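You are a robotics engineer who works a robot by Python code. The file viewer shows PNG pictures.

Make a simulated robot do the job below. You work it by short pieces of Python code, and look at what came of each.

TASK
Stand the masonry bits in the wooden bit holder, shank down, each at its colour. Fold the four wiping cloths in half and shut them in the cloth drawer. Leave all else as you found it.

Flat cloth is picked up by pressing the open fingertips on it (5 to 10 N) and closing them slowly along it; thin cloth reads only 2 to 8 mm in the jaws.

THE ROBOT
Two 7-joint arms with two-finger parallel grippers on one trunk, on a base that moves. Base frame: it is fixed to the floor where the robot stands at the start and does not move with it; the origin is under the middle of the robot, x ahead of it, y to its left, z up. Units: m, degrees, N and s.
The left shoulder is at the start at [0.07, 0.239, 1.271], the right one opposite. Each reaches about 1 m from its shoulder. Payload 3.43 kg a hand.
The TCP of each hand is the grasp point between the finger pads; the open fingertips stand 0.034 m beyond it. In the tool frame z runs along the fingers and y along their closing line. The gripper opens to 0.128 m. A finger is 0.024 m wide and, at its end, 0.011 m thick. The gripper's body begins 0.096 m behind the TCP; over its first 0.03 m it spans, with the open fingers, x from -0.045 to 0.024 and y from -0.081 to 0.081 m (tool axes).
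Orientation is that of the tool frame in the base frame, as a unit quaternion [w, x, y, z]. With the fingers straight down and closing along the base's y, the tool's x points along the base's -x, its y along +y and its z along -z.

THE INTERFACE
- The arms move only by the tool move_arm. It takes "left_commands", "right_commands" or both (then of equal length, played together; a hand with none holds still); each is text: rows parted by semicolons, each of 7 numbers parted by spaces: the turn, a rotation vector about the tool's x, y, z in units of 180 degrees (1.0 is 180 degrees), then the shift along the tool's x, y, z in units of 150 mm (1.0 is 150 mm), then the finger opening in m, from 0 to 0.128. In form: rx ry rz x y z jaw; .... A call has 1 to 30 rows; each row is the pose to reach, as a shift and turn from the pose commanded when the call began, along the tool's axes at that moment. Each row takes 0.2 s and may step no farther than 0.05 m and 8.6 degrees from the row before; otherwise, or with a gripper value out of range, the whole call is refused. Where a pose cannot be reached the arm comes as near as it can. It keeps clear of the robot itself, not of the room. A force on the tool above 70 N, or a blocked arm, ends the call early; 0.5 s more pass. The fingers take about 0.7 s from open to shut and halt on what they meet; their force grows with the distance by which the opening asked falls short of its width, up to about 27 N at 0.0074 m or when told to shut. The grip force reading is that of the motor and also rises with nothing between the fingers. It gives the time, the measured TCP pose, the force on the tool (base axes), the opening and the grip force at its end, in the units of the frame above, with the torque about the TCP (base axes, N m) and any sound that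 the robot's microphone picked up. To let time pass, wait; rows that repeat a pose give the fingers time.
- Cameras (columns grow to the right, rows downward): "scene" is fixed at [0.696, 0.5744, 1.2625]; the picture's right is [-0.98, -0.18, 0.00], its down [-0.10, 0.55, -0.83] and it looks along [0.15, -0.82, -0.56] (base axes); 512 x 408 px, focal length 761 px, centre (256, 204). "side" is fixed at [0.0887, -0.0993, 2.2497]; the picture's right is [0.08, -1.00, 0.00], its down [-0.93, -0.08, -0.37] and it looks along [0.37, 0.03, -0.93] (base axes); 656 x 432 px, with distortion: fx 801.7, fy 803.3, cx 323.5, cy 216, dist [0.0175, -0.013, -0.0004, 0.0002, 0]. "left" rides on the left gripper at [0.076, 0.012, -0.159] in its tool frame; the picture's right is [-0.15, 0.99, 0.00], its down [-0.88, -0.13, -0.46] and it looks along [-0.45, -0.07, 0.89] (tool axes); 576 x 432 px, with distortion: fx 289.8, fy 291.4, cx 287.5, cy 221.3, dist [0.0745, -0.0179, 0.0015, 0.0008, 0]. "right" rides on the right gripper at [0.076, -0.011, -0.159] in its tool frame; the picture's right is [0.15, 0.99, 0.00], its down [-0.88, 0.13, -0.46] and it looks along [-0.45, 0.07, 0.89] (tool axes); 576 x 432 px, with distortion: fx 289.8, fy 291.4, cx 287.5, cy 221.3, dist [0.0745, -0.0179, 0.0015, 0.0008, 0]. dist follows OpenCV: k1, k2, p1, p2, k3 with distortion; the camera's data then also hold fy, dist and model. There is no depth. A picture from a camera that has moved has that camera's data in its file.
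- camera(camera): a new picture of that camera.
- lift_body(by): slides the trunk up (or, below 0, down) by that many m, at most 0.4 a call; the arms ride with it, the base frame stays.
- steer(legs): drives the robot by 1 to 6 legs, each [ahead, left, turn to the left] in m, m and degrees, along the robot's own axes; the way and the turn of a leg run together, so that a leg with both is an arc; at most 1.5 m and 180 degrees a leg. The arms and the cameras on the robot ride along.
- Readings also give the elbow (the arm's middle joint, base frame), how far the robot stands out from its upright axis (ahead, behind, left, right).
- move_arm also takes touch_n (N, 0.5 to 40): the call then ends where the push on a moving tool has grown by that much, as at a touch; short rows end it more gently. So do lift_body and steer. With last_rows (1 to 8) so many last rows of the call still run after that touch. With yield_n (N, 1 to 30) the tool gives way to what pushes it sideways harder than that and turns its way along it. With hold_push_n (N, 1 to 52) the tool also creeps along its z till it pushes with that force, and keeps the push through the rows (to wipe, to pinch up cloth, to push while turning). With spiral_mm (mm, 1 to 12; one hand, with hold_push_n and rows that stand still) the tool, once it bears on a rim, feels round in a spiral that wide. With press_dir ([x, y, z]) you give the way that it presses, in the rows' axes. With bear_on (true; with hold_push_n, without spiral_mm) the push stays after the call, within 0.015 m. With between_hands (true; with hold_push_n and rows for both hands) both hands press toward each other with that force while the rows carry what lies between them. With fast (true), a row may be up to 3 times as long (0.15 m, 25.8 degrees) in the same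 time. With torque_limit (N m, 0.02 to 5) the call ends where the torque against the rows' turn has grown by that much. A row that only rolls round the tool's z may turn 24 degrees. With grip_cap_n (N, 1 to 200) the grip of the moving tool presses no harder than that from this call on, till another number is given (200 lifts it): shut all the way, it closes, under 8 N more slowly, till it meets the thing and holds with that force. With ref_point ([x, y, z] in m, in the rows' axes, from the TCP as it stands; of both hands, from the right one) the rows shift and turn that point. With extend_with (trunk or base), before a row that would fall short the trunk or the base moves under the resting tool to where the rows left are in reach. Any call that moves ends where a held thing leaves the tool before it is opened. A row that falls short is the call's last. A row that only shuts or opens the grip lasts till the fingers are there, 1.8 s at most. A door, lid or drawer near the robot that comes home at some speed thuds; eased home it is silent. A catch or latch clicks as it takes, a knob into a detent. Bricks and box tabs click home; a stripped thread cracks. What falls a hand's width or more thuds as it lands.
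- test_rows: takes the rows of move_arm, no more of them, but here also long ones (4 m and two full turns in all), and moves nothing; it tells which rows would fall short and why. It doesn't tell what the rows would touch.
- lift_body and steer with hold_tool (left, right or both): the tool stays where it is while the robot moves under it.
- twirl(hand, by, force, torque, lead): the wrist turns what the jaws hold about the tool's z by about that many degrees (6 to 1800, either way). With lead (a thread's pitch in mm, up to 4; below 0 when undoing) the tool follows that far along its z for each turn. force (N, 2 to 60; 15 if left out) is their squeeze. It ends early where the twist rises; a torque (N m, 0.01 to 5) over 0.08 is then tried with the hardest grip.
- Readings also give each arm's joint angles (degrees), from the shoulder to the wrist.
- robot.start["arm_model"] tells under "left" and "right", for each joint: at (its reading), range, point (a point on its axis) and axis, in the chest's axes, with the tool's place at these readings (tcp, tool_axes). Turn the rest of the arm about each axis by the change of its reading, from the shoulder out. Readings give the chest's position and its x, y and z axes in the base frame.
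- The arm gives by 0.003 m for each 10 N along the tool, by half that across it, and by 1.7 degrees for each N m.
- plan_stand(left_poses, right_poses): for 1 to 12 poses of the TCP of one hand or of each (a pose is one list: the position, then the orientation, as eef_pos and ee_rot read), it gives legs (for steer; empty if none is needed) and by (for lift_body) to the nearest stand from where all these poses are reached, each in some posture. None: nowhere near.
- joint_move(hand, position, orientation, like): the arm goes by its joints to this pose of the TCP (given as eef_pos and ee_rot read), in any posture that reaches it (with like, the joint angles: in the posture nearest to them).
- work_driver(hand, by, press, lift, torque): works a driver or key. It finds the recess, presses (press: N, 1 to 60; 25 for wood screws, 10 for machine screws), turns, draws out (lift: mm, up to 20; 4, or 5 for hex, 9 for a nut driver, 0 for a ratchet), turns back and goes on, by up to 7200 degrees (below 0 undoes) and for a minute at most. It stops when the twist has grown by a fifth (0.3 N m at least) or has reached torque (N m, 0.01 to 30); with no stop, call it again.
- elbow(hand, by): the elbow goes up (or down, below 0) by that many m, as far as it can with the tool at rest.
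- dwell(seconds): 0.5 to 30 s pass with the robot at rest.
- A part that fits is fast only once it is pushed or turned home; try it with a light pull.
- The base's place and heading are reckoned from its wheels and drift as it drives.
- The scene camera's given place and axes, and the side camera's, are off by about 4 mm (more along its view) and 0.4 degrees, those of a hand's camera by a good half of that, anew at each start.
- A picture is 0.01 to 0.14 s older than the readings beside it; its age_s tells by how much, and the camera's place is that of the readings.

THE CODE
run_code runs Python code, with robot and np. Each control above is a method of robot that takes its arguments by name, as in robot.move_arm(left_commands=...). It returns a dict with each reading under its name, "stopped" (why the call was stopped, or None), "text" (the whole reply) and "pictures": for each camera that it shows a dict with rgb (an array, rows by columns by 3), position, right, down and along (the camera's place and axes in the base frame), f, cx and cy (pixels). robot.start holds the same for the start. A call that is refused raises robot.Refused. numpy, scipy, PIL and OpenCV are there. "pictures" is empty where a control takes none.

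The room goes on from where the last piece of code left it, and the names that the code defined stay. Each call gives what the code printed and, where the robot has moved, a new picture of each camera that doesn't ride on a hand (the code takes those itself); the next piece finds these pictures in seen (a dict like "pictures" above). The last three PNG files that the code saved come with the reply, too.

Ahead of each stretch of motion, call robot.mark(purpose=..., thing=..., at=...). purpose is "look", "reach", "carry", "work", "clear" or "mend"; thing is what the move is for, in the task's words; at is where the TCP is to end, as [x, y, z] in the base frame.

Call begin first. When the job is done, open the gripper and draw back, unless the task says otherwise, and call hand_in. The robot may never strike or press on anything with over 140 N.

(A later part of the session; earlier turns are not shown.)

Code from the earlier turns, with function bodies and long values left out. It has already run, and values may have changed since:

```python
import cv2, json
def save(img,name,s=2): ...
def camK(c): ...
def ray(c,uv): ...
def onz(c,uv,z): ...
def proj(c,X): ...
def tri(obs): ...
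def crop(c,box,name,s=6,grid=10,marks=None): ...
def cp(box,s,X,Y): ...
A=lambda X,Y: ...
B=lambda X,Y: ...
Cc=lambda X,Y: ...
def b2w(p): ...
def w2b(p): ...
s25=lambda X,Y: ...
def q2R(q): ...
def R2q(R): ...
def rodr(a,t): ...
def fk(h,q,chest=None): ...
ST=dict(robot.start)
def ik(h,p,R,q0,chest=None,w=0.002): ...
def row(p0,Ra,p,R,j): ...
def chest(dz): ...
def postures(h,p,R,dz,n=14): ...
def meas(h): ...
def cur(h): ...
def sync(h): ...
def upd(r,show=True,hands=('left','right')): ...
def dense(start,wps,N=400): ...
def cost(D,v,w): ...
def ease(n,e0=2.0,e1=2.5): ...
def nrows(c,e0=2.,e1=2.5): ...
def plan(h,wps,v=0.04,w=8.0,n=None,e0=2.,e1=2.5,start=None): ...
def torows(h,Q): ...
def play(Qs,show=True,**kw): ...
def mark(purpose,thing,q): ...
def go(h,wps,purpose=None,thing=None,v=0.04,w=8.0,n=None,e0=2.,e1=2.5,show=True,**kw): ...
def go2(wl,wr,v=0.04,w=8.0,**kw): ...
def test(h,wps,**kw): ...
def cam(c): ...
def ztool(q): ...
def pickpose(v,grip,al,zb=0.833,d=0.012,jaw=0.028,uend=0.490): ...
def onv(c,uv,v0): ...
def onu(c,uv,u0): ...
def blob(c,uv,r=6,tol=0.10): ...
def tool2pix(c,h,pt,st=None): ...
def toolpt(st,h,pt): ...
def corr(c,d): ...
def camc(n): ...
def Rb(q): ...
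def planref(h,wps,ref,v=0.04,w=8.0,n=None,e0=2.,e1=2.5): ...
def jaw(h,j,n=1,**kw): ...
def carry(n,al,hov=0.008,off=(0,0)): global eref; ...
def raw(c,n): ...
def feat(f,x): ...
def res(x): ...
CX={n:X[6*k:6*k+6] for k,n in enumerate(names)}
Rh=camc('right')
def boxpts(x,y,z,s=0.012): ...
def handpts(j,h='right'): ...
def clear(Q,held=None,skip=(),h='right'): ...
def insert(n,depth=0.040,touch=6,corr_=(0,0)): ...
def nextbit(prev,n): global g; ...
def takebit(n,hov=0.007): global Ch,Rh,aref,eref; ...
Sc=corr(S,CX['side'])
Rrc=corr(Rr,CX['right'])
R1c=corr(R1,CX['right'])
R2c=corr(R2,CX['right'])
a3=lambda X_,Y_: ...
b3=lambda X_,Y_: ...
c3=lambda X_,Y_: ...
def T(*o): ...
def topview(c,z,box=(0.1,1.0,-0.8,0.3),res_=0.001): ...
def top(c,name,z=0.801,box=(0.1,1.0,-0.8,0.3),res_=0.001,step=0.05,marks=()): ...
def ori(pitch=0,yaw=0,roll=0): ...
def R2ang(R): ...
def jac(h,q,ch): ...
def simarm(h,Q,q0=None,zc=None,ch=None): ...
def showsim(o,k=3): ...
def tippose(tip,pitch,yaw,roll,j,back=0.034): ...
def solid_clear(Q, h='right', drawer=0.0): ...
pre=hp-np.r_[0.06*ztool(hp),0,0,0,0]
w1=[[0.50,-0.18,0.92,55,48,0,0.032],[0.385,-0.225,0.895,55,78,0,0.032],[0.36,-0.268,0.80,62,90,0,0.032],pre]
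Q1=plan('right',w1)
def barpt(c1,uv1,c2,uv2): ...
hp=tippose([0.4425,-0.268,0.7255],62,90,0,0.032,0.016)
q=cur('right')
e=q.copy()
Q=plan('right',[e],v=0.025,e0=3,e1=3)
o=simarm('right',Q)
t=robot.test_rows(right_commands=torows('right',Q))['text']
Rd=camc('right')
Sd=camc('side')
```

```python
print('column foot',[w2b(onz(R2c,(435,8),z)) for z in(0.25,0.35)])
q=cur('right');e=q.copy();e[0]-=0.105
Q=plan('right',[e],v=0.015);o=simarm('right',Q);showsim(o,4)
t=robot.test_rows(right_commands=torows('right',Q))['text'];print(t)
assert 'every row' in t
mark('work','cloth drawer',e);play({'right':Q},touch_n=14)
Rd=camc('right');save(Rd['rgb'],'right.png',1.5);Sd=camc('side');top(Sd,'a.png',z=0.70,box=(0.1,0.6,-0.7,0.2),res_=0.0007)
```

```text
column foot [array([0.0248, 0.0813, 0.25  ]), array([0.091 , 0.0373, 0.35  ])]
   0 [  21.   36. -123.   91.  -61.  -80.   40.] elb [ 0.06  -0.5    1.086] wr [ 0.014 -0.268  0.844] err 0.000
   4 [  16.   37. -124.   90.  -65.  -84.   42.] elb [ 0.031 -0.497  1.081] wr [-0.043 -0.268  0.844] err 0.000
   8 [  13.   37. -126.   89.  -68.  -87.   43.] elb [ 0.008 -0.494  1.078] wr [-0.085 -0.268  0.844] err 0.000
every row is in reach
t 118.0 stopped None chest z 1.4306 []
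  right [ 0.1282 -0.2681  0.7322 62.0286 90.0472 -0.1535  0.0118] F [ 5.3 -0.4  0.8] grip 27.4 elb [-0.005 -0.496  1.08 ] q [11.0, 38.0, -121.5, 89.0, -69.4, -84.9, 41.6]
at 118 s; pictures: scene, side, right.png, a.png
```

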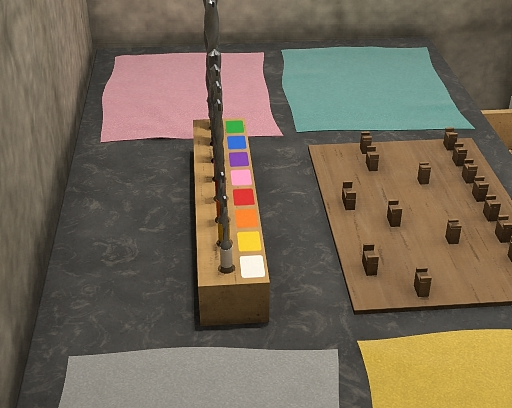

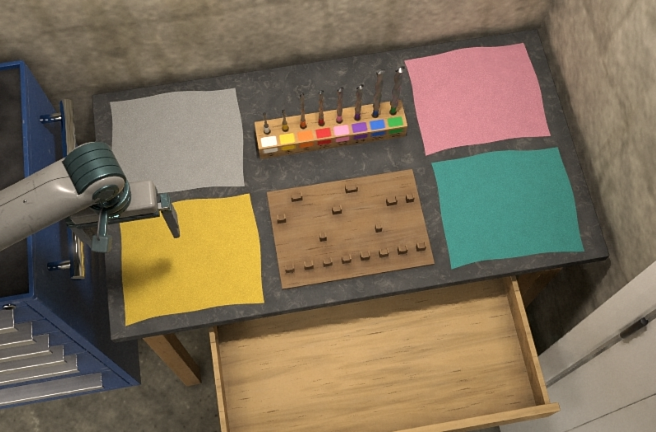

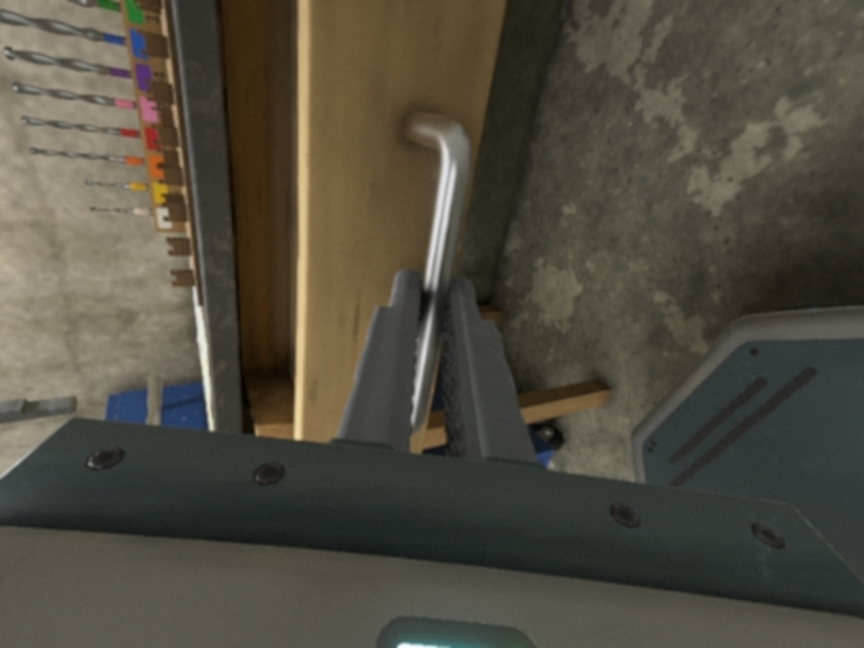

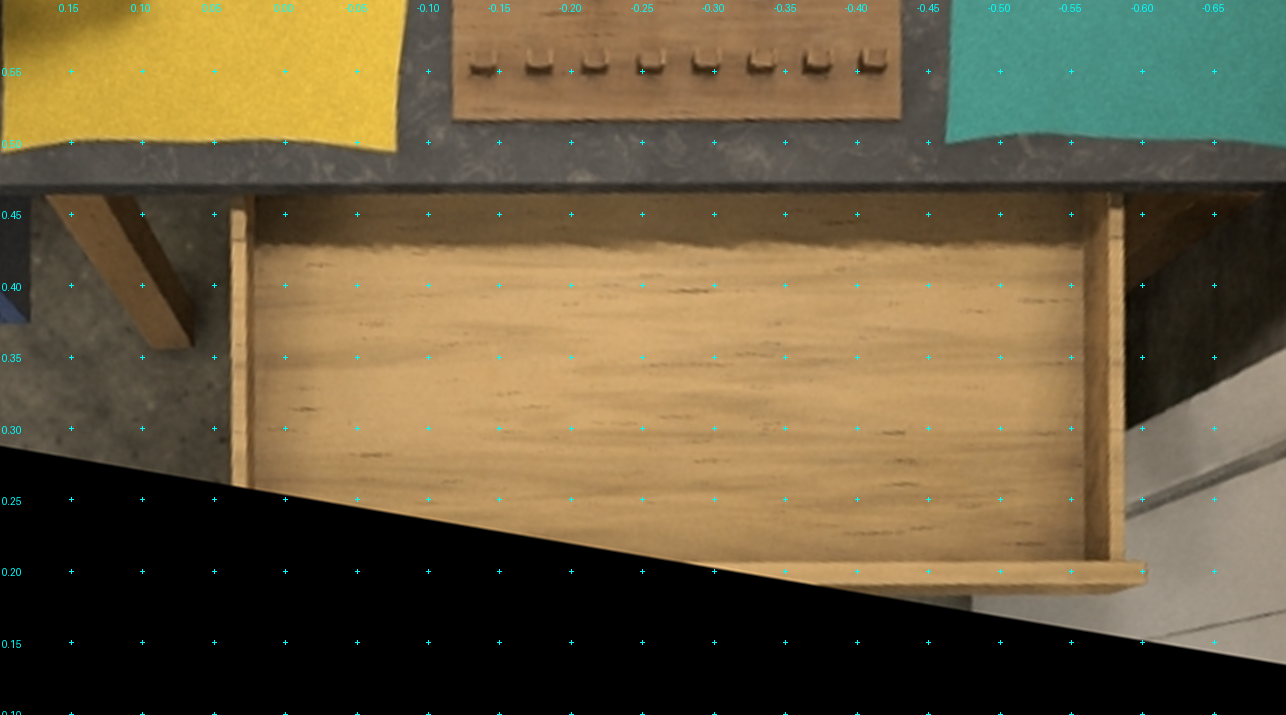

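```python
REF=dict(yellow=(0.578,0.05),grey=(0.825,0.05),teal=(0.58,-0.575),pink=(0.825,-0.575))
def outline(c,seed,z=0.802,tol=0.06,box=(0.15,1.0,-0.8,0.3)):
    im=cv2.GaussianBlur(topview(c,z,box,0.001).astype(np.float32),(0,0),1.0)
    y,x=int((box[1]-seed[0])/.001),int((box[3]-seed[1])/.001)
    ref=im[y-8:y+8,x-8:x+8].mean((0,1));ch=im/(im.sum(2,keepdims=True)+1);rc=ref/ref.sum()
    if np.ptp(rc)<0.06: m=(np.linalg.norm(ch-rc,axis=2)<0.03)&(im.sum(2)>0.74*ref.sum())
    else: m=np.linalg.norm(ch-rc,axis=2)<0.42*np.linalg.norm(rc-1/3)
    m=cv2.morphologyEx(m.astype(np.uint8),cv2.MORPH_OPEN,np.ones((3,3)))
    n,lab=cv2.connectedComponents(m);m=lab==lab[y,x]
    ys,xs=np.nonzero(m);return np.c_[box[1]-ys*.001,box[3]-xs*.001]
def report(Pts,vs=None):
    print(' area %.4f centre'%(len(Pts)*1e-6),Pts.mean(0),'u',Pts[:,0].min(),Pts[:,0].max(),'v',Pts[:,1].min(),Pts[:,1].max())
    c=Pts.mean(0);row_=Pts[abs(Pts[:,0]-c[0])<0.003];vl,vr=row_[:,1].max(),row_[:,1].min();print(' mid line v',vl,vr)
    o=[]
    for v in (vl-0.028,(vl+vr)/2,vr+0.028):
        col=Pts[abs(Pts[:,1]-v)<0.003];o.append((np.array([(col[:,0].min()+col[:,0].max())/2,v])));print('  v %.3f u %.3f..%.3f mid %.4f'%(v,col[:,0].min(),col[:,0].max(),o[-1][0]))
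    return o
for n in ('yellow','teal','pink'): print(n);report(outline(Sc,REF[n]))
print('grey');report(outline(Sd,REF['grey']))
ZT=0.836
pl=np.array([0.580,0.146,ZT+0.006,0,-90,0,0.06]);pr=np.array([0.580,-0.060,ZT+0.006,0,90,0,0.06])
q=cur('right');st=q.copy();st[6]=0.032
b=st.copy();b[:3]-=0.04*ztool(st)
wr=[b,[0.10,-0.21,0.835,62,90,0,0.04],[0.25,-0.17,0.84,58,90,0,0.05],[0.42,-0.11,0.89,25,90,0,0.06],[0.58,-0.06,0.90,0,90,0,0.06],pr]
Qr=plan('right',wr,start=st);print(len(Qr),solid_clear(Qr));showsim(simarm('right',Qr),2)
wl=[[0.58,0.14,0.91,0,-75,0,0.07],pl];Ql=plan('left',wl,n=len(Qr));showsim(simarm('left',Ql),5);print(solid_clear(Ql,'left'))
def drawer_clear(Q,h,D=0.30):
    boxes={'front':((0.486-D,0.505-D),(-0.58,0.042),(0.685,0.772)),'sideL':((0.5-D,0.5),(0.02,0.033),(0.69,0.767)),'sideR':((0.5-D,0.5),(-0.57,-0.557),(0.69,0.767)),'floor':((0.5-D,0.8),(-0.57,0.03),(0.69,0.702)),'bar':((0.436-D,0.449-D),(-0.335,-0.2),(0.719,0.732))}
    Qd=np.array([np.interp(np.arange(0,len(Q)-.99,.34),np.arange(len(Q)),np.array(Q)[:,i]) for i in range(7)]).T
    o={}
    for k,q in enumerate(Qd):
        W=q[:3]+handpts(q[6],h)@Rb(q).T
        for n,b in boxes.items():
            b=np.array(b);d=np.linalg.norm(np.maximum(0,np.maximum(b[:,0]-W,W-b[:,1])),axis=1).min()
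            if d<o.get(n,(9,))[0]: o[n]=(round(float(d),3),round(k*.34,1))
    return o
print(drawer_clear(Qr,'right'))
print(robot.test_rows(right_commands=torows('right',Qr),left_commands=torows('left',Ql))['text'])
```

```text
yellow
 area 0.0591 centre [0.5819 0.046 ] u 0.46499999999999997 0.6990000000000001 v -0.08900000000000002 0.179
 mid line v 0.178 -0.08900000000000002
  v 0.150 u 0.468..0.692 mid 0.5800
  v 0.044 u 0.471..0.699 mid 0.5850
  v -0.061 u 0.466..0.690 mid 0.5780
teal
 area 0.0569 centre [ 0.5826 -0.5756] u 0.46399999999999997 0.6970000000000001 v -0.7090000000000001 -0.44
 mid line v -0.445 -0.7090000000000001
  v -0.473 u 0.476..0.693 mid 0.5845
  v -0.577 u 0.474..0.697 mid 0.5855
  v -0.681 u 0.465..0.685 mid 0.5750
pink
 area 0.0597 centre [ 0.8282 -0.5749] u 0.7110000000000001 0.946 v -0.7110000000000001 -0.441
 mid line v -0.442 -0.71
  v -0.470 u 0.714..0.939 mid 0.8265
  v -0.576 u 0.717..0.946 mid 0.8315
  v -0.682 u 0.711..0.937 mid 0.8240
grey
 area 0.0561 centre [0.8264 0.0425] u 0.694 0.941 v -0.08800000000000002 0.176
 mid line v 0.176 -0.08800000000000002
  v 0.148 u 0.694..0.937 mid 0.8155
  v 0.044 u 0.717..0.941 mid 0.8290
  v -0.060 u 0.708..0.929 mid 0.8185
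19 {'bench': (0.01, 17.7), 'rack': (0.027, 13.9), 'holder': (0.134, 17.3), 'wall': (0.378, 0.0), 'door': (0.243, 0.0), 'cab': (0.239, 17.7)}
   0 [  10.   39. -122.   90.  -70.  -86.   41.] elb [-0.012 -0.499  1.082] wr [-0.098 -0.267  0.852] err 0.000
   2 [   9.   40. -123.  102.  -72.  -91.   31.] elb [-0.021 -0.507  1.089] wr [-0.113 -0.234  0.911] err 0.000
   4 [  13.   39. -121.  112.  -66.  -91.   21.] elb [ 0.006 -0.502  1.084] wr [-0.058 -0.198  0.95 ] err 0.000
   6 [  18.   36. -116.  116.  -55.  -87.   15.] elb [ 0.051 -0.495  1.081] wr [ 0.022 -0.177  0.968] err 0.000
   8 [  26.   32. -110.  120.  -35.  -85.    6.] elb [ 0.109 -0.484  1.085] wr [ 0.114 -0.155  1.009] err 0.000
   10 [  35.   27. -101.  121.   -7.  -86.   -2.] elb [ 0.182 -0.464  1.102] wr [ 0.222 -0.131  1.062] err 0.000
   12 [ 43.  20. -93. 113.  19. -86. -10.] elb [ 0.253 -0.433  1.129] wr [ 0.338 -0.107  1.104] err 0.000
   14 [ 50.  12. -87.  96.  39. -84. -20.] elb [ 0.311 -0.387  1.158] wr [ 0.456 -0.084  1.126] err 0.000
   16 [ 53.   1. -84.  69.  53. -81. -36.] elb [ 0.35  -0.314  1.178] wr [ 0.566 -0.063  1.109] err 0.000
   18 [ 52.  -2. -84.  60.  53. -77. -41.] elb [ 0.349 -0.289  1.172] wr [ 0.58  -0.06   1.078] err 0.000
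   0 [ 46.  45. -65. 108.  60. -91.  67.] elb [0.437 0.428 1.219] wr [0.58  0.122 1.209] err 0.000
   5 [ 47.  46. -69. 106.  60. -86.  42.] elb [0.437 0.432 1.224] wr [0.58  0.128 1.185] err 0.000
   10 [ 48.  47. -74. 103.  59. -81.  15.] elb [0.437 0.433 1.225] wr [0.58  0.135 1.154] err 0.000
   15 [ 48.  46. -80.  97.  58. -74. -12.] elb [0.437 0.428 1.219] wr [0.58  0.143 1.109] err 0.000
   18 [ 47.  45. -82.  94.  57. -70. -23.] elb [0.436 0.421 1.211] wr [0.58  0.146 1.078] err 0.000
{'bench': (0.009, 17.7), 'rack': (0.192, 1.0), 'holder': (0.248, 17.7), 'wall': (0.788, 4.4), 'door': (0.693, 0.0), 'cab': (0.037, 5.1)}
{'front': (0.019, 4.8), 'sideL': (0.09, 17.7), 'sideR': (0.282, 0.0), 'floor': (0.064, 0.0), 'bar': (0.008, 0.0)}
every row is in reach
at 118 s; pictures: scene, side
```

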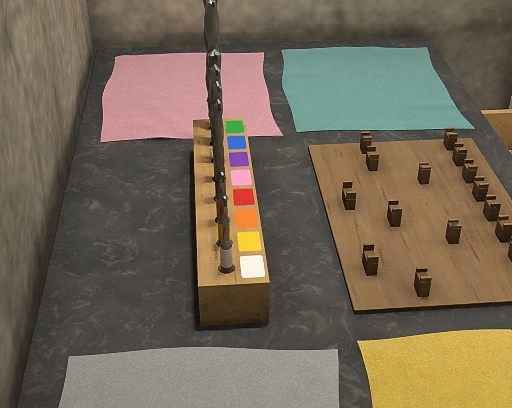

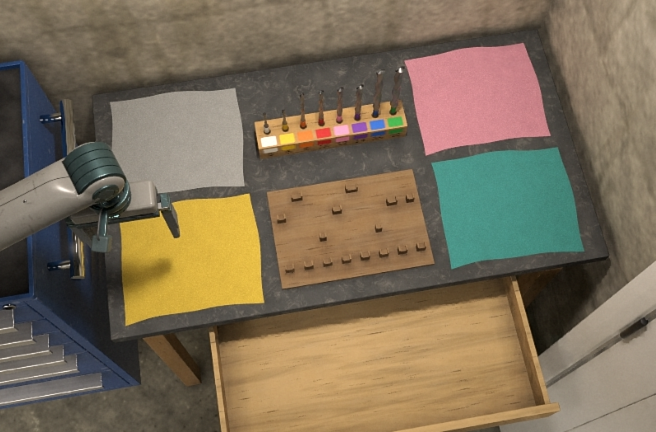

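```python
mark('clear','cloth drawer',b);jaw('right',0.032);sync('right');sync('left')
st=cur('right');b=st.copy();b[:3]-=0.04*ztool(st)
pl=np.array([0.580,0.147,ZT+0.007,0,-90,0,0.056]);pr=np.array([0.579,-0.058,ZT+0.007,0,90,0,0.056])
wr=[b,[0.10,-0.21,0.842,62,90,0,0.04],[0.25,-0.17,0.845,58,90,0,0.05],[0.42,-0.11,0.89,25,90,0,0.056],[0.579,-0.058,0.90,0,90,0,0.056],pr]
wl=[[0.58,0.14,0.91,0,-75,0,0.07],pl]
mark('reach','yellow wiping cloth',pr)
go2(wl,wr,e1=3.5) if False else None
n=len(plan('right',wr,e1=3.5))
play({'left':plan('left',wl,n=n,e1=3.5),'right':plan('right',wr,n=n,e1=3.5)})
def hands(s=1.5):
    global Lh,Rh
    Lh=camc('left');Rh=camc('right')
    save(np.hstack([Lh['rgb'][:330],Rh['rgb'][:330]]),'hands.png',s)
hands()
```

```text
t 120.2 stopped None chest z 1.4306 []
  right [ 0.1285 -0.2685  0.7305 61.9575 90.4398  0.1881  0.0317] F [-1.3  0.1  1.2] grip 0.0 elb [-0.005 -0.496  1.079] q [10.9, 37.9, -121.4, 88.6, -69.4, -84.6, 41.7]
t 125.2 stopped None chest z 1.431 []
  left [  0.5804   0.148    0.8427  -0.1813 -89.9476  -0.1401   0.0565] F [ 0.7 -0.1  1.2] grip 0.0 elb [0.43  0.425 1.211] q [46.5, 45.0, -81.2, 94.2, 57.0, -70.3, -22.7]
  right [ 0.5746 -0.0596  0.8468  0.2726 89.7312  0.2095  0.0559] F [-0.2  0.3 -0.1] grip 0.1 elb [ 0.343 -0.298  1.167] q [51.3, -0.7, -82.8, 63.7, 51.6, -79.0, -38.9]
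at 125 s; pictures: scene, side, hands.png
```

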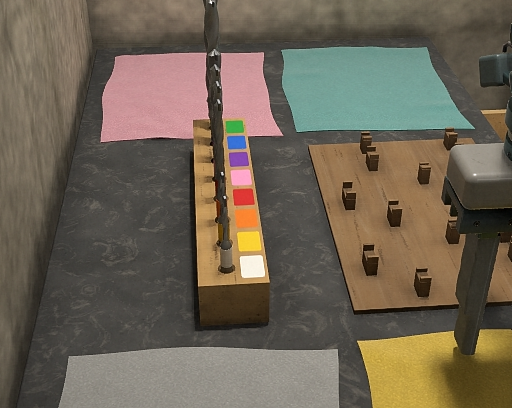

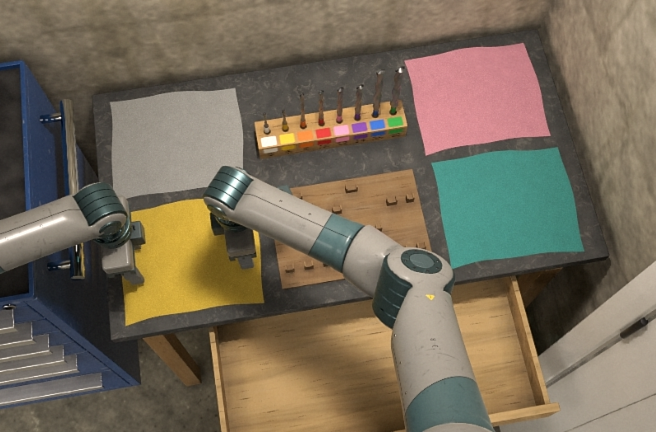

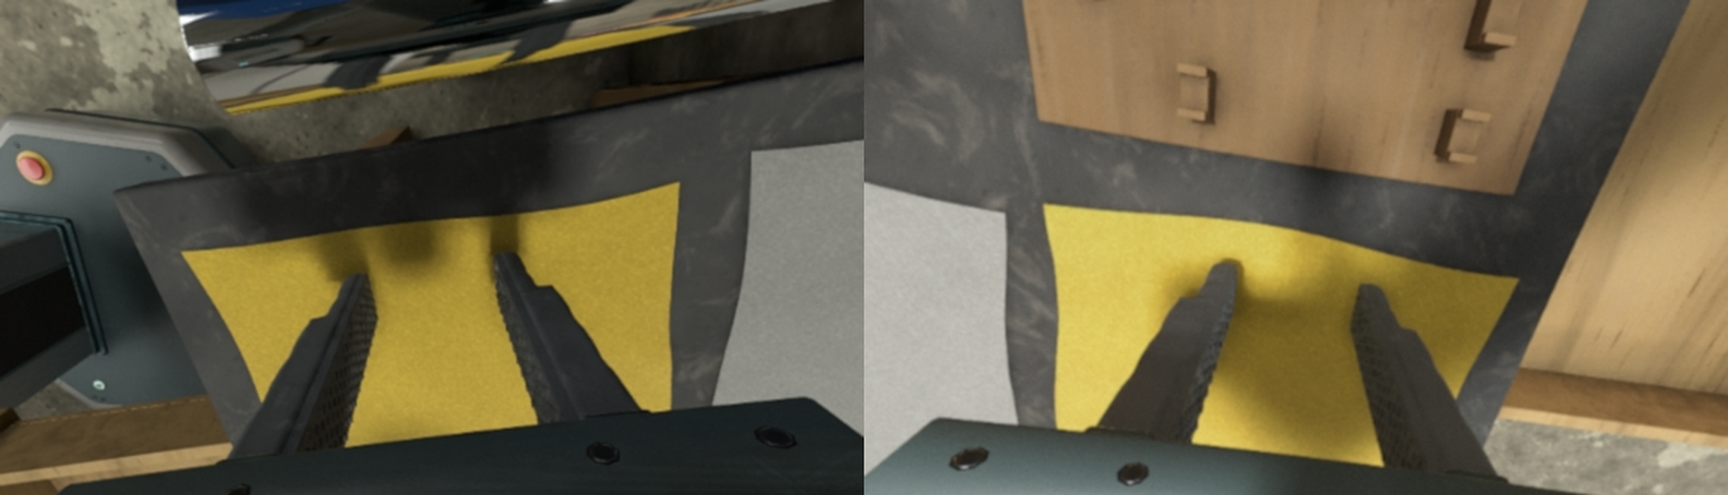

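```python
f15=lambda x,y:(x/1.5-.17,y/1.5-.17)
cl_=[w2b(onz(Lh,f15(*p),0.802)) for p in[(181,252),(679,182)]];cr_=[w2b(onz(Rh,f15(*p),0.802)) for p in[(1043-864,204),(1519-864,279)]]
print(cl_,np.mean(cl_,0),cr_,np.mean(cr_,0))
sync('left');sync('right')
pl[0]=0.5795;pr[0]=0.5785;pl[2]=pr[2]=ZT+0.003
mark('work','yellow wiping cloth',pr)
r=play({'left':[pl]*4,'right':[pr]*4},hold_push_n=7)
print(r['text'][:200]);print(ST.get('left_mean force'),ST.get('right_mean force'))
```

```text
[array([0.466 , 0.1801, 0.802 ]), array([0.6893, 0.1777, 0.802 ])] [0.5777 0.1789 0.802 ] [array([ 0.6935, -0.0828,  0.802 ]), array([ 0.4678, -0.0803,  0.802 ])] [ 0.5807 -0.0815  0.802 ]
t 126.4 stopped None chest z 1.4312 []
  left [  0.5788   0.1463   0.8365   0.3626 -89.9469   0.2802   0.0565] F [0.7 0.2 1.1] grip 0.1 elb [0.43  0.421 1.207] q [46.0, 44.4, -81.5, 93.6, 55.9, -70.0, -22.2]
  right [ 0.5784 -0.0588  0.8354 -0.0908 89.8915 -0.0699  0.0556] F [-3.4 -1.8 11.1] grip 0.1 elb [ 0.343 -0.286  1.166] q [50.9, -2.3, -82.8, 59.4, 51.6, -77.5, -41.0]
clock: 126.4
left_eef_pos: [0.523, 0.2879, 0.8365]
left_ee_rot: [0.0, 0.611, 0.792, 0.004]
left_ft_force: [0.6, 0.4, 1.1]
left_mean force: [0.56, 0.19, 1.32]
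left_moment: [-0.09, 0.1, 0.02]
left_finge
[0.56, 0.19, 1.32] [-1.02, -1.05, 5.75]
at 126 s; pictures: scene, side
```

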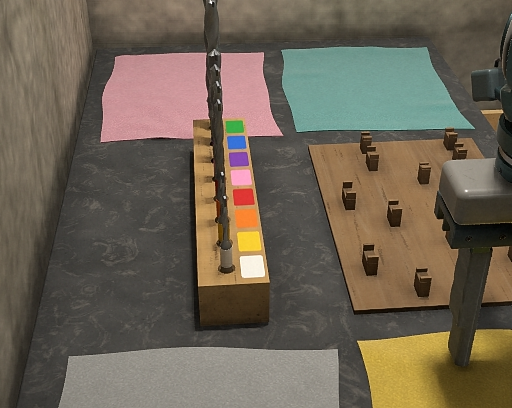

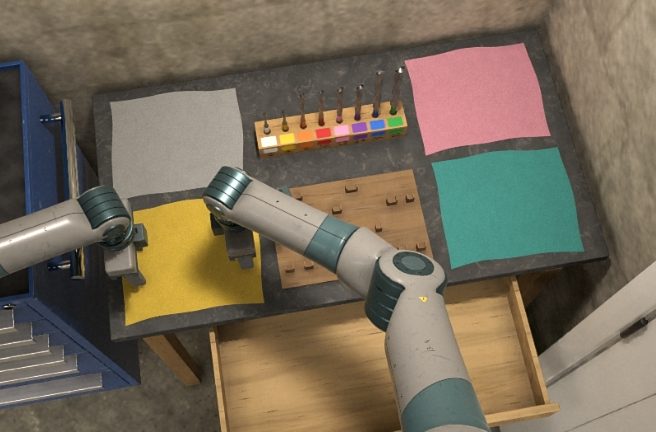

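```python
def still(h,js):
    q=cur(h);return [np.r_[q[:6],j] for j in js]
js=[0.056]*4+list(np.linspace(0.049,0.0,8))+[0.0]
r=play({h:still(h,js) for h in('left','right')},hold_push_n=7)
print(r['text'][:400]);hands()
```

```text
t 135.5 stopped None chest z 1.4311 []
  left [  0.5796   0.1466   0.8353   0.3419 -89.696    0.1203   0.0023] F [-1.1 -0.1  6.6] grip 22.6 elb [0.429 0.421 1.206] q [45.8, 44.3, -81.2, 93.2, 55.9, -69.9, -22.4]
  right [ 0.5791 -0.0576  0.8356  0.1116 89.8917  0.2306  0.0063] F [-1.4  1.9  8.4] grip 2.4 elb [ 0.343 -0.286  1.165] q [50.8, -2.2, -82.6, 59.5, 51.6, -77.3, -41.1]
clock: 135.5
left_eef_pos: [0.5237, 0.2884, 0.8353]
left_ee_rot: [0.001, 0.609, 0.793, 0.003]
left_ft_force: [-1.0, -0.4, 6.6]
left_mean force: [-0.87, -0.32, 6.66]
left_moment: [-0.04, 0.08, 0.02]
left_finger_gap: 0.0023
left_grip_force: 22.6
left_joint angles: [45.8, 44.3, -81.2, 93.2, 55.9, -69.9, -22.4]
left_elbow: [0.309, 0.516, 1.206]
right_eef_pos: [0.5748, 0.0907, 0.8356]
right_ee_rot: [-0
at 136 s; pictures: scene, side, hands.png
```

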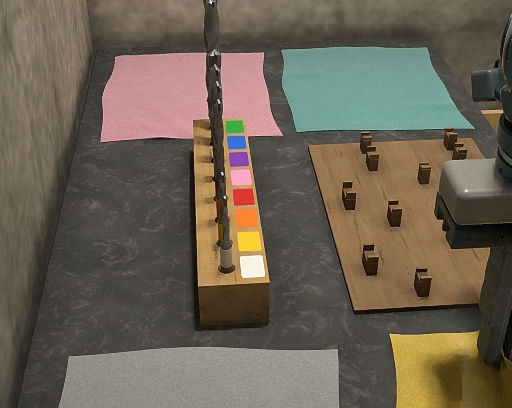

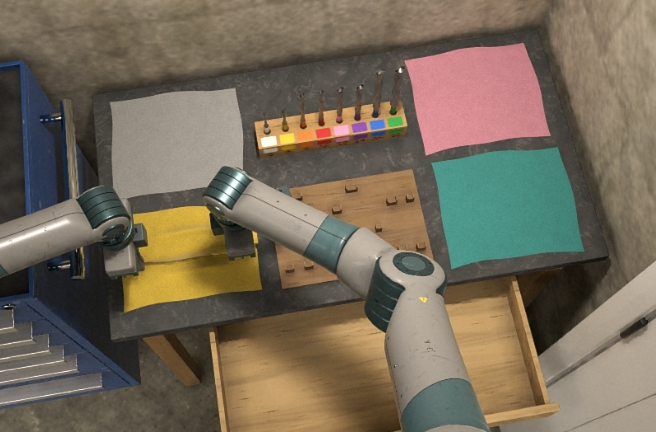

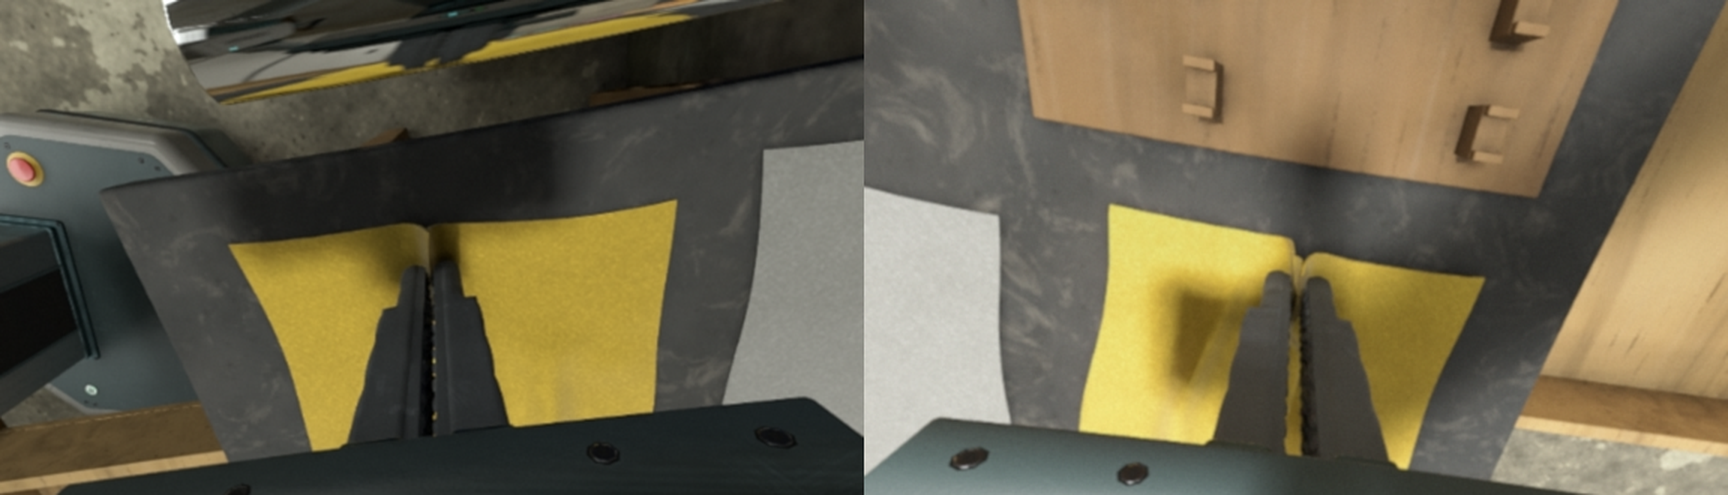

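```python
r=robot.camera(camera='right');print(r['text'])
Rh=corr(r['pictures']['right'],CX['right']);crop(Rh,(230,130,350,300),'a.png',5);crop(camc('left'),(230,130,350,300),'b.png',5)
```

```text
taken
at 136 s; pictures: a.png, b.png
```

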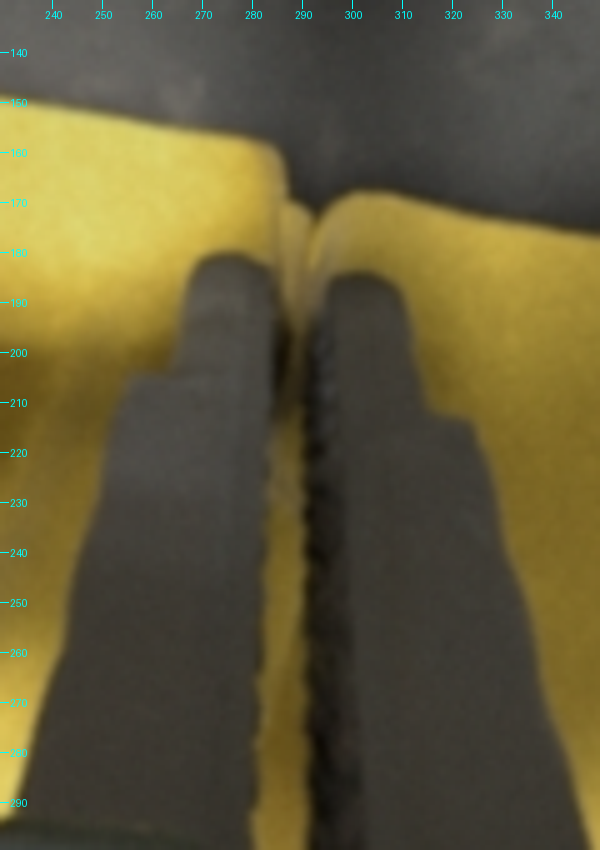

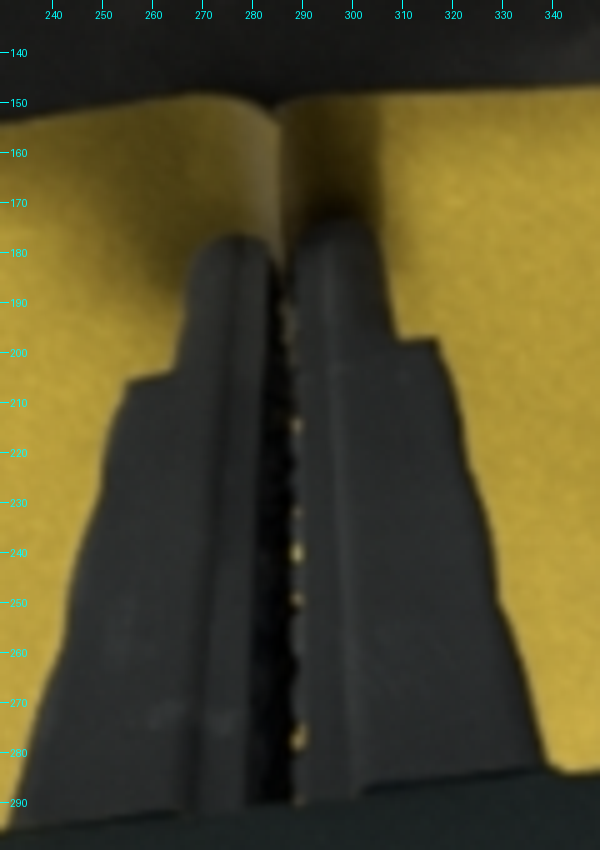

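```python
def both(dws,purpose,thing,v=0.025,w=6,e0=2.5,e1=2.5,n=None,**kw):
    # same shifts for both hands: rows of (du,dv,dz,dpitch,droll) at the fingertips
    ref=np.array([0,0,0.034]);Qs={};W={}
    for h in('left','right'):
        q=cur(h);tp=q[:3]+Rb(q)@ref
        W[h]=[np.r_[tp+d[:3],q[3]+d[3],q[4],q[5]+d[4],q[6]] for d in np.array(dws,float)]
    n=max([n or 1]+[len(planref(h,W[h],ref,v,w,None,e0,e1)) for h in W])
    Qs={h:planref(h,W[h],ref,v,w,n,e0,e1) for h in W}
    mark(purpose,thing,Qs['right'][-1]);return play(Qs,**kw)
both([[0,0,0.125,0,0]],'work','yellow wiping cloth',v=0.02,e0=3)
hands();Sd=camc('side');crop(Sd,(80,150,300,350),'a.png',4,grid=20)
```

```text
t 137.9 stopped None chest z 1.431 []
  left [  0.58     0.1471   0.9576   0.3419 -89.696    0.1203   0.0023] F [ 0.1 -1.1  0.5] grip 22.8 elb [0.441 0.451 1.258] q [53.0, 50.2, -77.0, 108.0, 62.4, -82.1, -18.1]
  right [ 0.5791 -0.0577  0.9572  0.1116 89.8917  0.2306  0.0032] F [ 0.2  1.  -0.1] grip 27.0 elb [ 0.364 -0.325  1.204] q [57.2, 1.9, -78.0, 76.9, 55.6, -91.3, -33.6]
at 139 s; pictures: scene, side, hands.png, a.png
```

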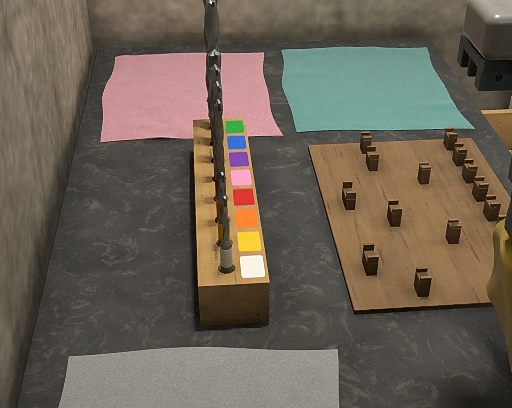

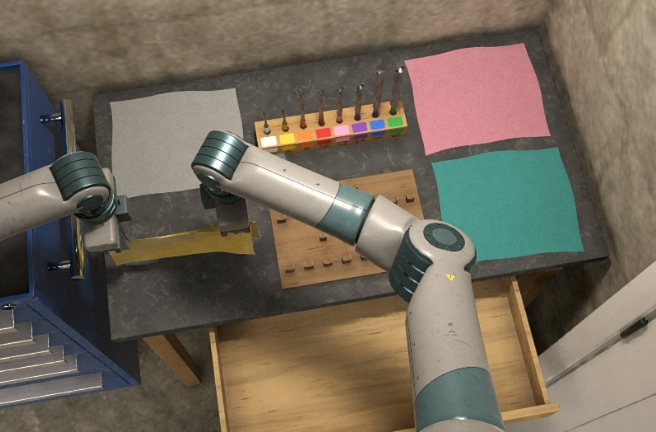

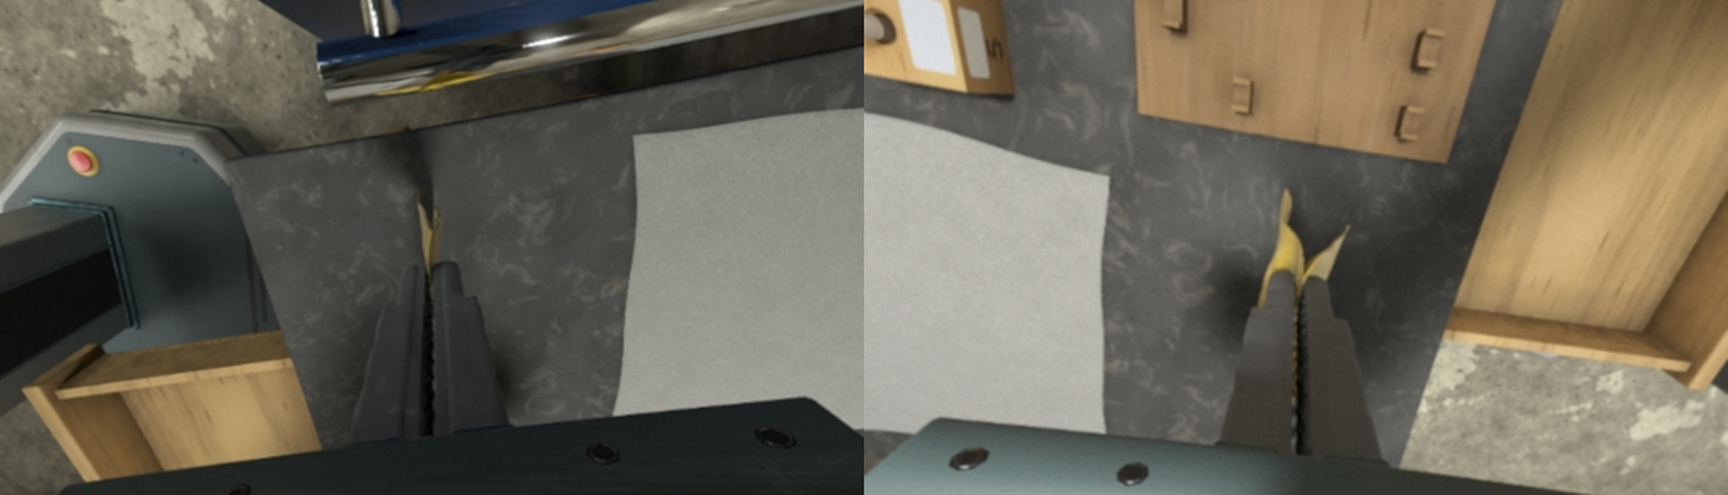

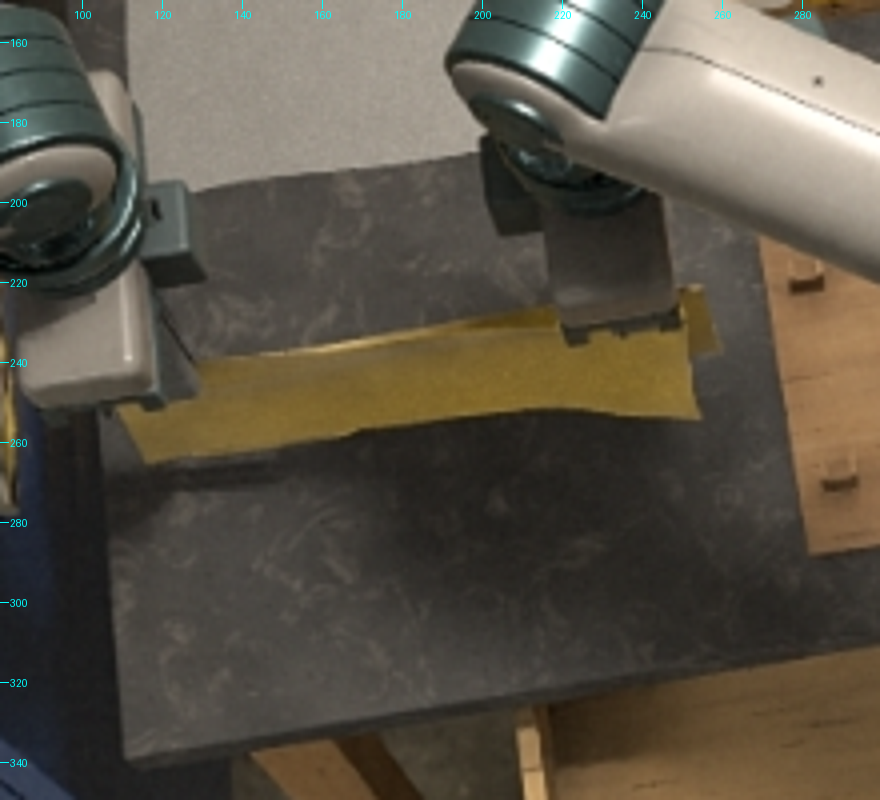

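```python
TIP=np.array([0,0,0.034])
def tip(h,m=False):
    q=meas(h) if m else cur(h);return q[:3]+Rb(q)@TIP
def pairplan(ws,v=0.025,w=6,e0=2.5,e1=2.5,n=None,start=None):
    # ws rows: mid-fingertip u,v,z,pitch,roll ; hands keep their spacing
    d=(tip('left')-tip('right'));half=np.array([0,np.linalg.norm(d)/2,0]);W={}
    for h,s in(('left',1),('right',-1)):
        q=cur(h);W[h]=[np.r_[np.array(x[:3])+s*half,x[3],-90*s,x[4],q[6]] for x in ws]
    n=max([n or 1]+[len(planref(h,W[h],TIP,v,w,None,e0,e1)) for h in W])
    return {h:planref(h,W[h],TIP,v,w,n,e0,e1) for h in W}
def check(Qs,k=4,sim=True):
    for h,Q in Qs.items():
        o=simarm(h,Q)
        c={**solid_clear(Q,h),**drawer_clear(Q,h)}
        print(h,len(Q),{n:x for n,x in c.items() if x[0]<0.04},'bits',clear(Q,h=h)[:2],'elbow v min %.3f'%min(e[1] for _,e,_,_ in o),'max %.3f'%max(e[1] for _,e,_,_ in o),'err %.3f'%max(x[3] for x in o))
        if sim: showsim(o,k)
    n=len(next(iter(Qs.values())));idx=np.unique(np.linspace(0,n-1,min(n,30)).astype(int))
    t=robot.test_rows(**{h+'_commands':torows(h,np.array(Q)[idx]) for h,Q in Qs.items()})['text'];print(t);return 'every row' in t
sync('left');sync('right')
VL=-0.127
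Qs=pairplan([[0.46,0.02,0.925,0,0],[0.40,VL,0.91,6,0],[0.40,VL,0.80,12,0],[0.35,VL,0.775,12,0],[0.262,VL,0.714,12,0]],v=0.03)
check(Qs)
```

```text
left 20 {'front': (0.022, 18.7), 'sideL': (0.031, 18.7), 'floor': (0.011, 18.7)} bits (np.float64(0.2937), 'white') elbow v min 0.283 max 0.455 err 0.000
   0 [ 53.  50. -77. 109.  62. -82. -17.] elb [0.444 0.453 1.254] wr [0.57  0.145 1.194] err 0.000
   4 [ 48.  47. -80. 123.  54. -88.  -1.] elb [0.437 0.439 1.226] wr [0.469 0.104 1.192] err 0.000
   8 [ 46.  33. -84. 126.  44. -96.  13.] elb [0.447 0.345 1.168] wr [0.392 0.011 1.178] err 0.000
   12 [ 39.  26. -92. 114.  27. -91.  16.] elb [0.413 0.304 1.117] wr [ 0.343 -0.025  1.078] err 0.000
   16 [ 29.  22. -99. 110.  15. -89.  22.] elb [0.355 0.291 1.071] wr [ 0.25  -0.025  1.009] err 0.000
   19 [  25.   20. -101.  106.   10.  -87.   24.] elb [0.325 0.283 1.052] wr [ 0.206 -0.025  0.978] err 0.000
right 20 {'front': (0.022, 18.7), 'floor': (0.011, 18.7)} bits (np.float64(0.1929), 'white') elbow v min -0.526 max -0.329 err 0.000
   0 [ 57.   3. -78.  79.  55. -92. -33.] elb [ 0.365 -0.329  1.201] wr [ 0.57  -0.061  1.193] err 0.000
   4 [ 52.  14. -80. 102.  53. -96. -22.] elb [ 0.318 -0.403  1.174] wr [ 0.469 -0.101  1.192] err 0.000
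   8 [ 48.  30. -81. 117.  47. -92. -22.] elb [ 0.246 -0.499  1.174] wr [ 0.392 -0.194  1.178] err 0.000
   12 [ 39.  35. -86. 113.  31. -78. -24.] elb [ 0.181 -0.519  1.145] wr [ 0.342 -0.229  1.078] err 0.000
   16 [ 28.  38. -90. 112.  17. -72. -19.] elb [ 0.116 -0.52   1.117] wr [ 0.25  -0.229  1.008] err 0.000
   19 [ 24.  39. -92. 111.  11. -69. -16.] elb [ 0.086 -0.518  1.107] wr [ 0.206 -0.229  0.978] err 0.000
every row is in reach
at 140 s; pictures: scene, side
```

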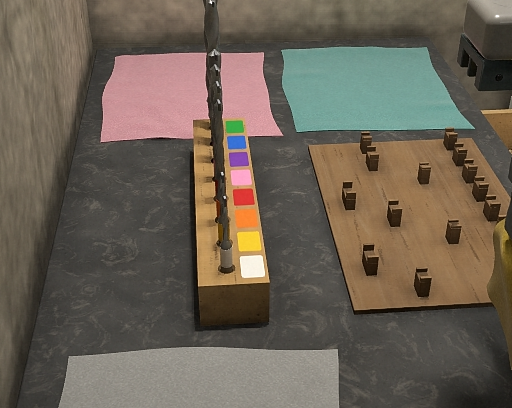

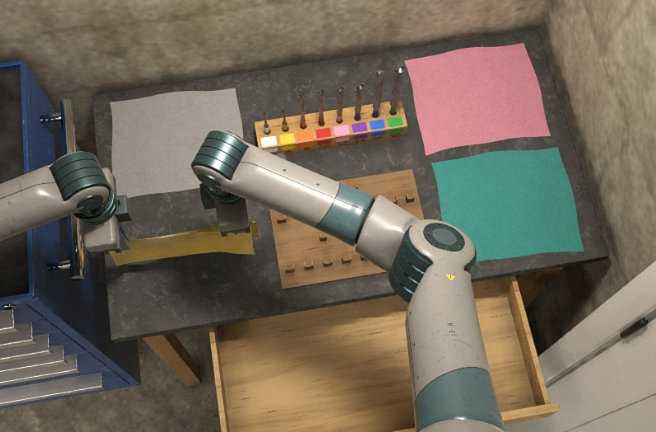

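```python
Qs=pairplan([[0.46,0.02,0.928,0,0],[0.402,VL,0.92,6,0],[0.402,VL,0.805,12,0]],v=0.03)
mark('carry','yellow wiping cloth',Qs['right'][-1]);play(Qs)
hands();Sd=camc('side');crop(Sd,(170,270,420,432),'a.png',4,grid=20)
def floorz(c1,c2,box):
    o=[]
    for z in np.arange(0.68,0.725,0.002):
        a,b=[cv2.cvtColor(topview(c,z,box,0.001),cv2.COLOR_RGB2GRAY).astype(np.float32) for c in(c1,c2)]
        a,b=[cv2.GaussianBlur(x,(0,0),1.5)-cv2.GaussianBlur(x,(0,0),6) for x in(a,b)]
        o.append((round(float(np.corrcoef(a.ravel(),b.ravel())[0,1]),3),round(z,3)))
    return sorted(o)[-3:]
```

```text
t 143.1 stopped None chest z 1.431 []
  left [  0.3929  -0.0254   0.8386  11.9386 -90.4518  -0.1093   0.0023] F [ 0.5 -1.4  2.1] grip 22.7 elb [0.41  0.303 1.12 ] q [39.0, 25.9, -93.2, 113.2, 26.0, -89.2, 15.3]
  right [ 0.394  -0.2312  0.8396 11.7597 90.1159 -0.1909  0.0032] F [0.5 2.  0. ] grip 27.4 elb [ 0.181 -0.518  1.144] q [39.1, 34.4, -86.6, 111.2, 30.3, -77.1, -23.6]
at 143 s; pictures: scene, side, hands.png, a.png
```

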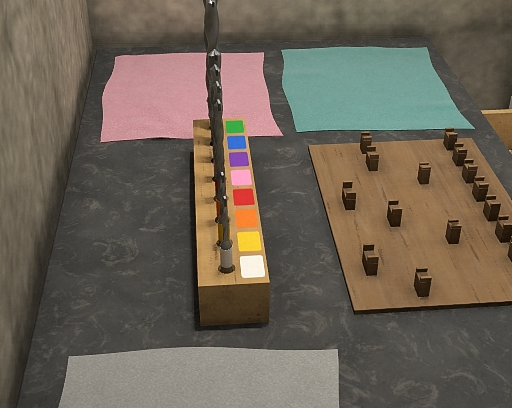

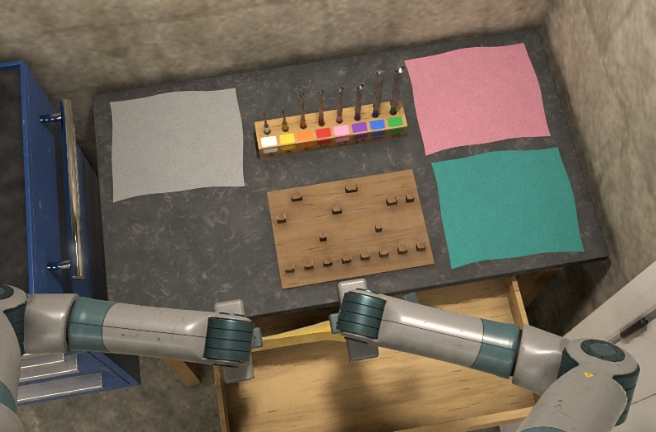

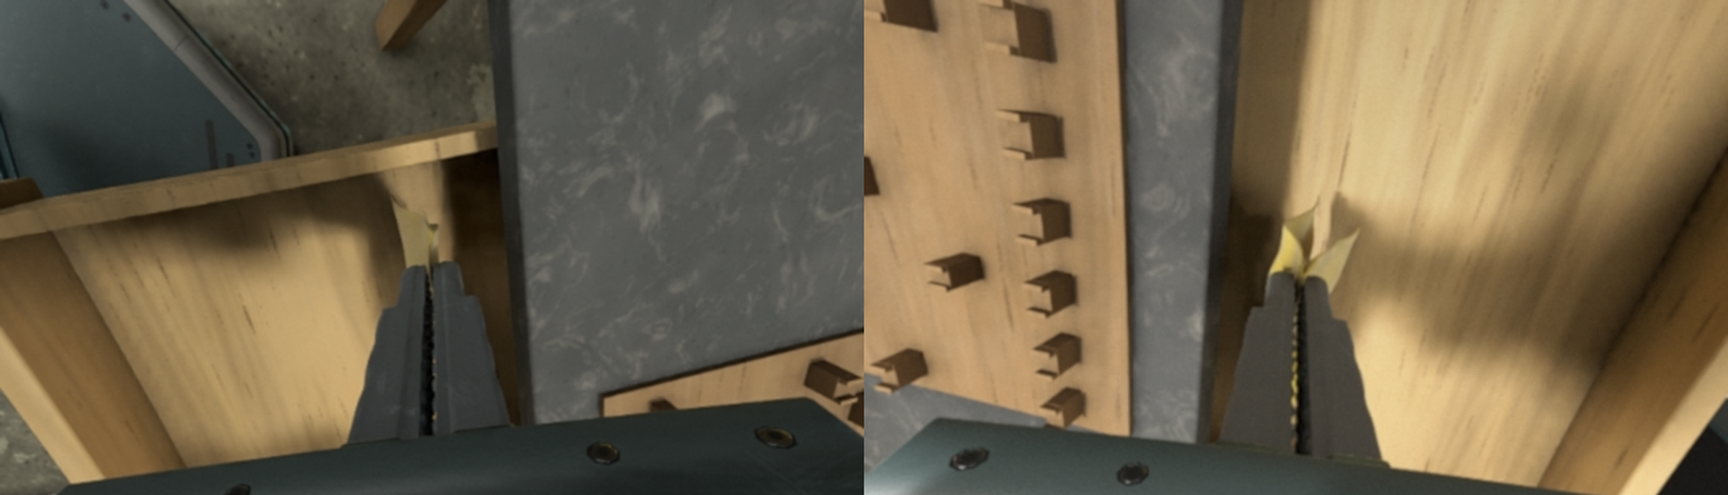

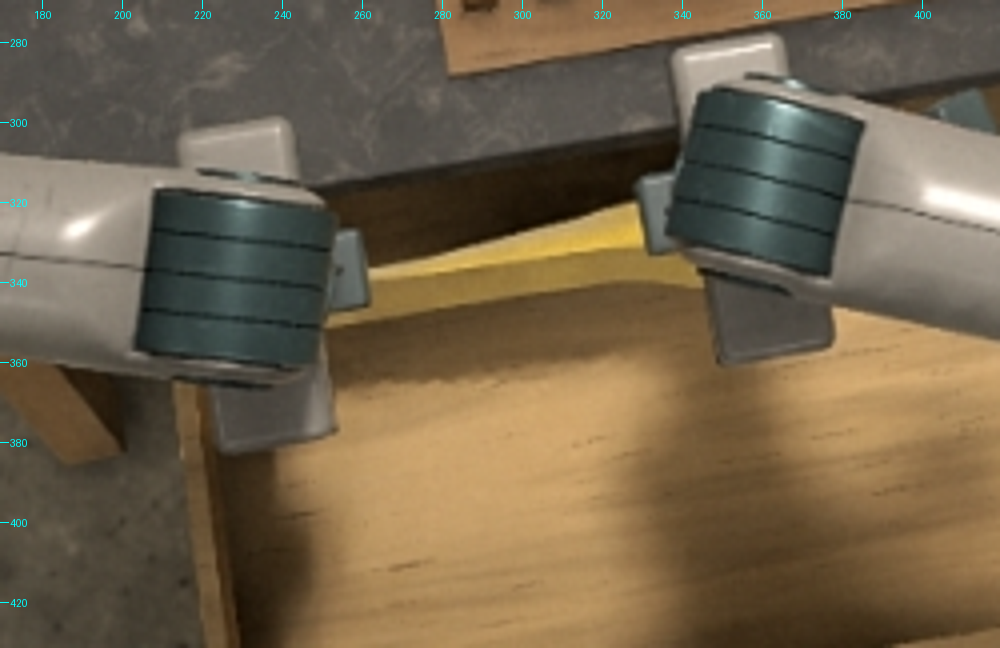

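```python
print(floorz(Rh,Sd,(0.25,0.34,-0.40,-0.25)),floorz(Lh,Sd,(0.26,0.35,-0.13,-0.0)))
for u0 in(0.2,0.205): print(u0,onu(Lh,f15(52,232),u0),onu(Lh,f15(186,466),u0),onu(Rh,f15(1728-864,145),u0),onu(Rh,f15(1540-864,483),u0))
print('top edge',[w2b(onz(Lh,f15(*p),0.77)) for p in[(0,335),(108,478)]],[w2b(onz(Rh,f15(p[0]-864,p[1]),0.77)) for p in[(1728,325),(1632,492)]])
print('cloth corners if z=.72',w2b(onz(Lh,f15(393,203),0.72)),w2b(onz(Rh,f15(1318-864,197),0.72)),w2b(onz(Rh,f15(1360-864,228),0.72)))
print('bottom edge',[onu(Sd,cp((170,270),4,*p),0.40) for p in[(330,327),(500,298),(620,281)]])
```

```text
[(0.159, np.float64(0.692)), (0.165, np.float64(0.69)), (0.171, np.float64(0.688))] [(0.823, np.float64(0.694)), (0.866, np.float64(0.69)), (0.87, np.float64(0.692))]
0.2 [0.2    0.0167 0.6933] [ 0.2    -0.1684  0.6918] [ 0.2    -0.3237  0.6906] [ 0.2    -0.076   0.6926]
0.205 [0.205  0.0177 0.7022] [ 0.205  -0.162   0.7007] [ 0.205  -0.3233  0.6995] [ 0.205  -0.0828  0.7015]
top edge [array([ 0.2018, -0.0145,  0.77  ]), array([ 0.2056, -0.1062,  0.77  ])] [array([ 0.2064, -0.2494,  0.77  ]), array([ 0.1996, -0.1458,  0.77  ])]
cloth corners if z=.72 [0.3958 0.0019 0.72  ] [ 0.4104 -0.2647  0.72  ] [ 0.3808 -0.2513  0.72  ]
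bottom edge [array([ 0.4   , -0.0406,  0.7038]), array([ 0.4   , -0.1243,  0.7044]), array([ 0.4   , -0.1838,  0.6972])]
at 143 s; pictures: none, as the robot has not moved
```

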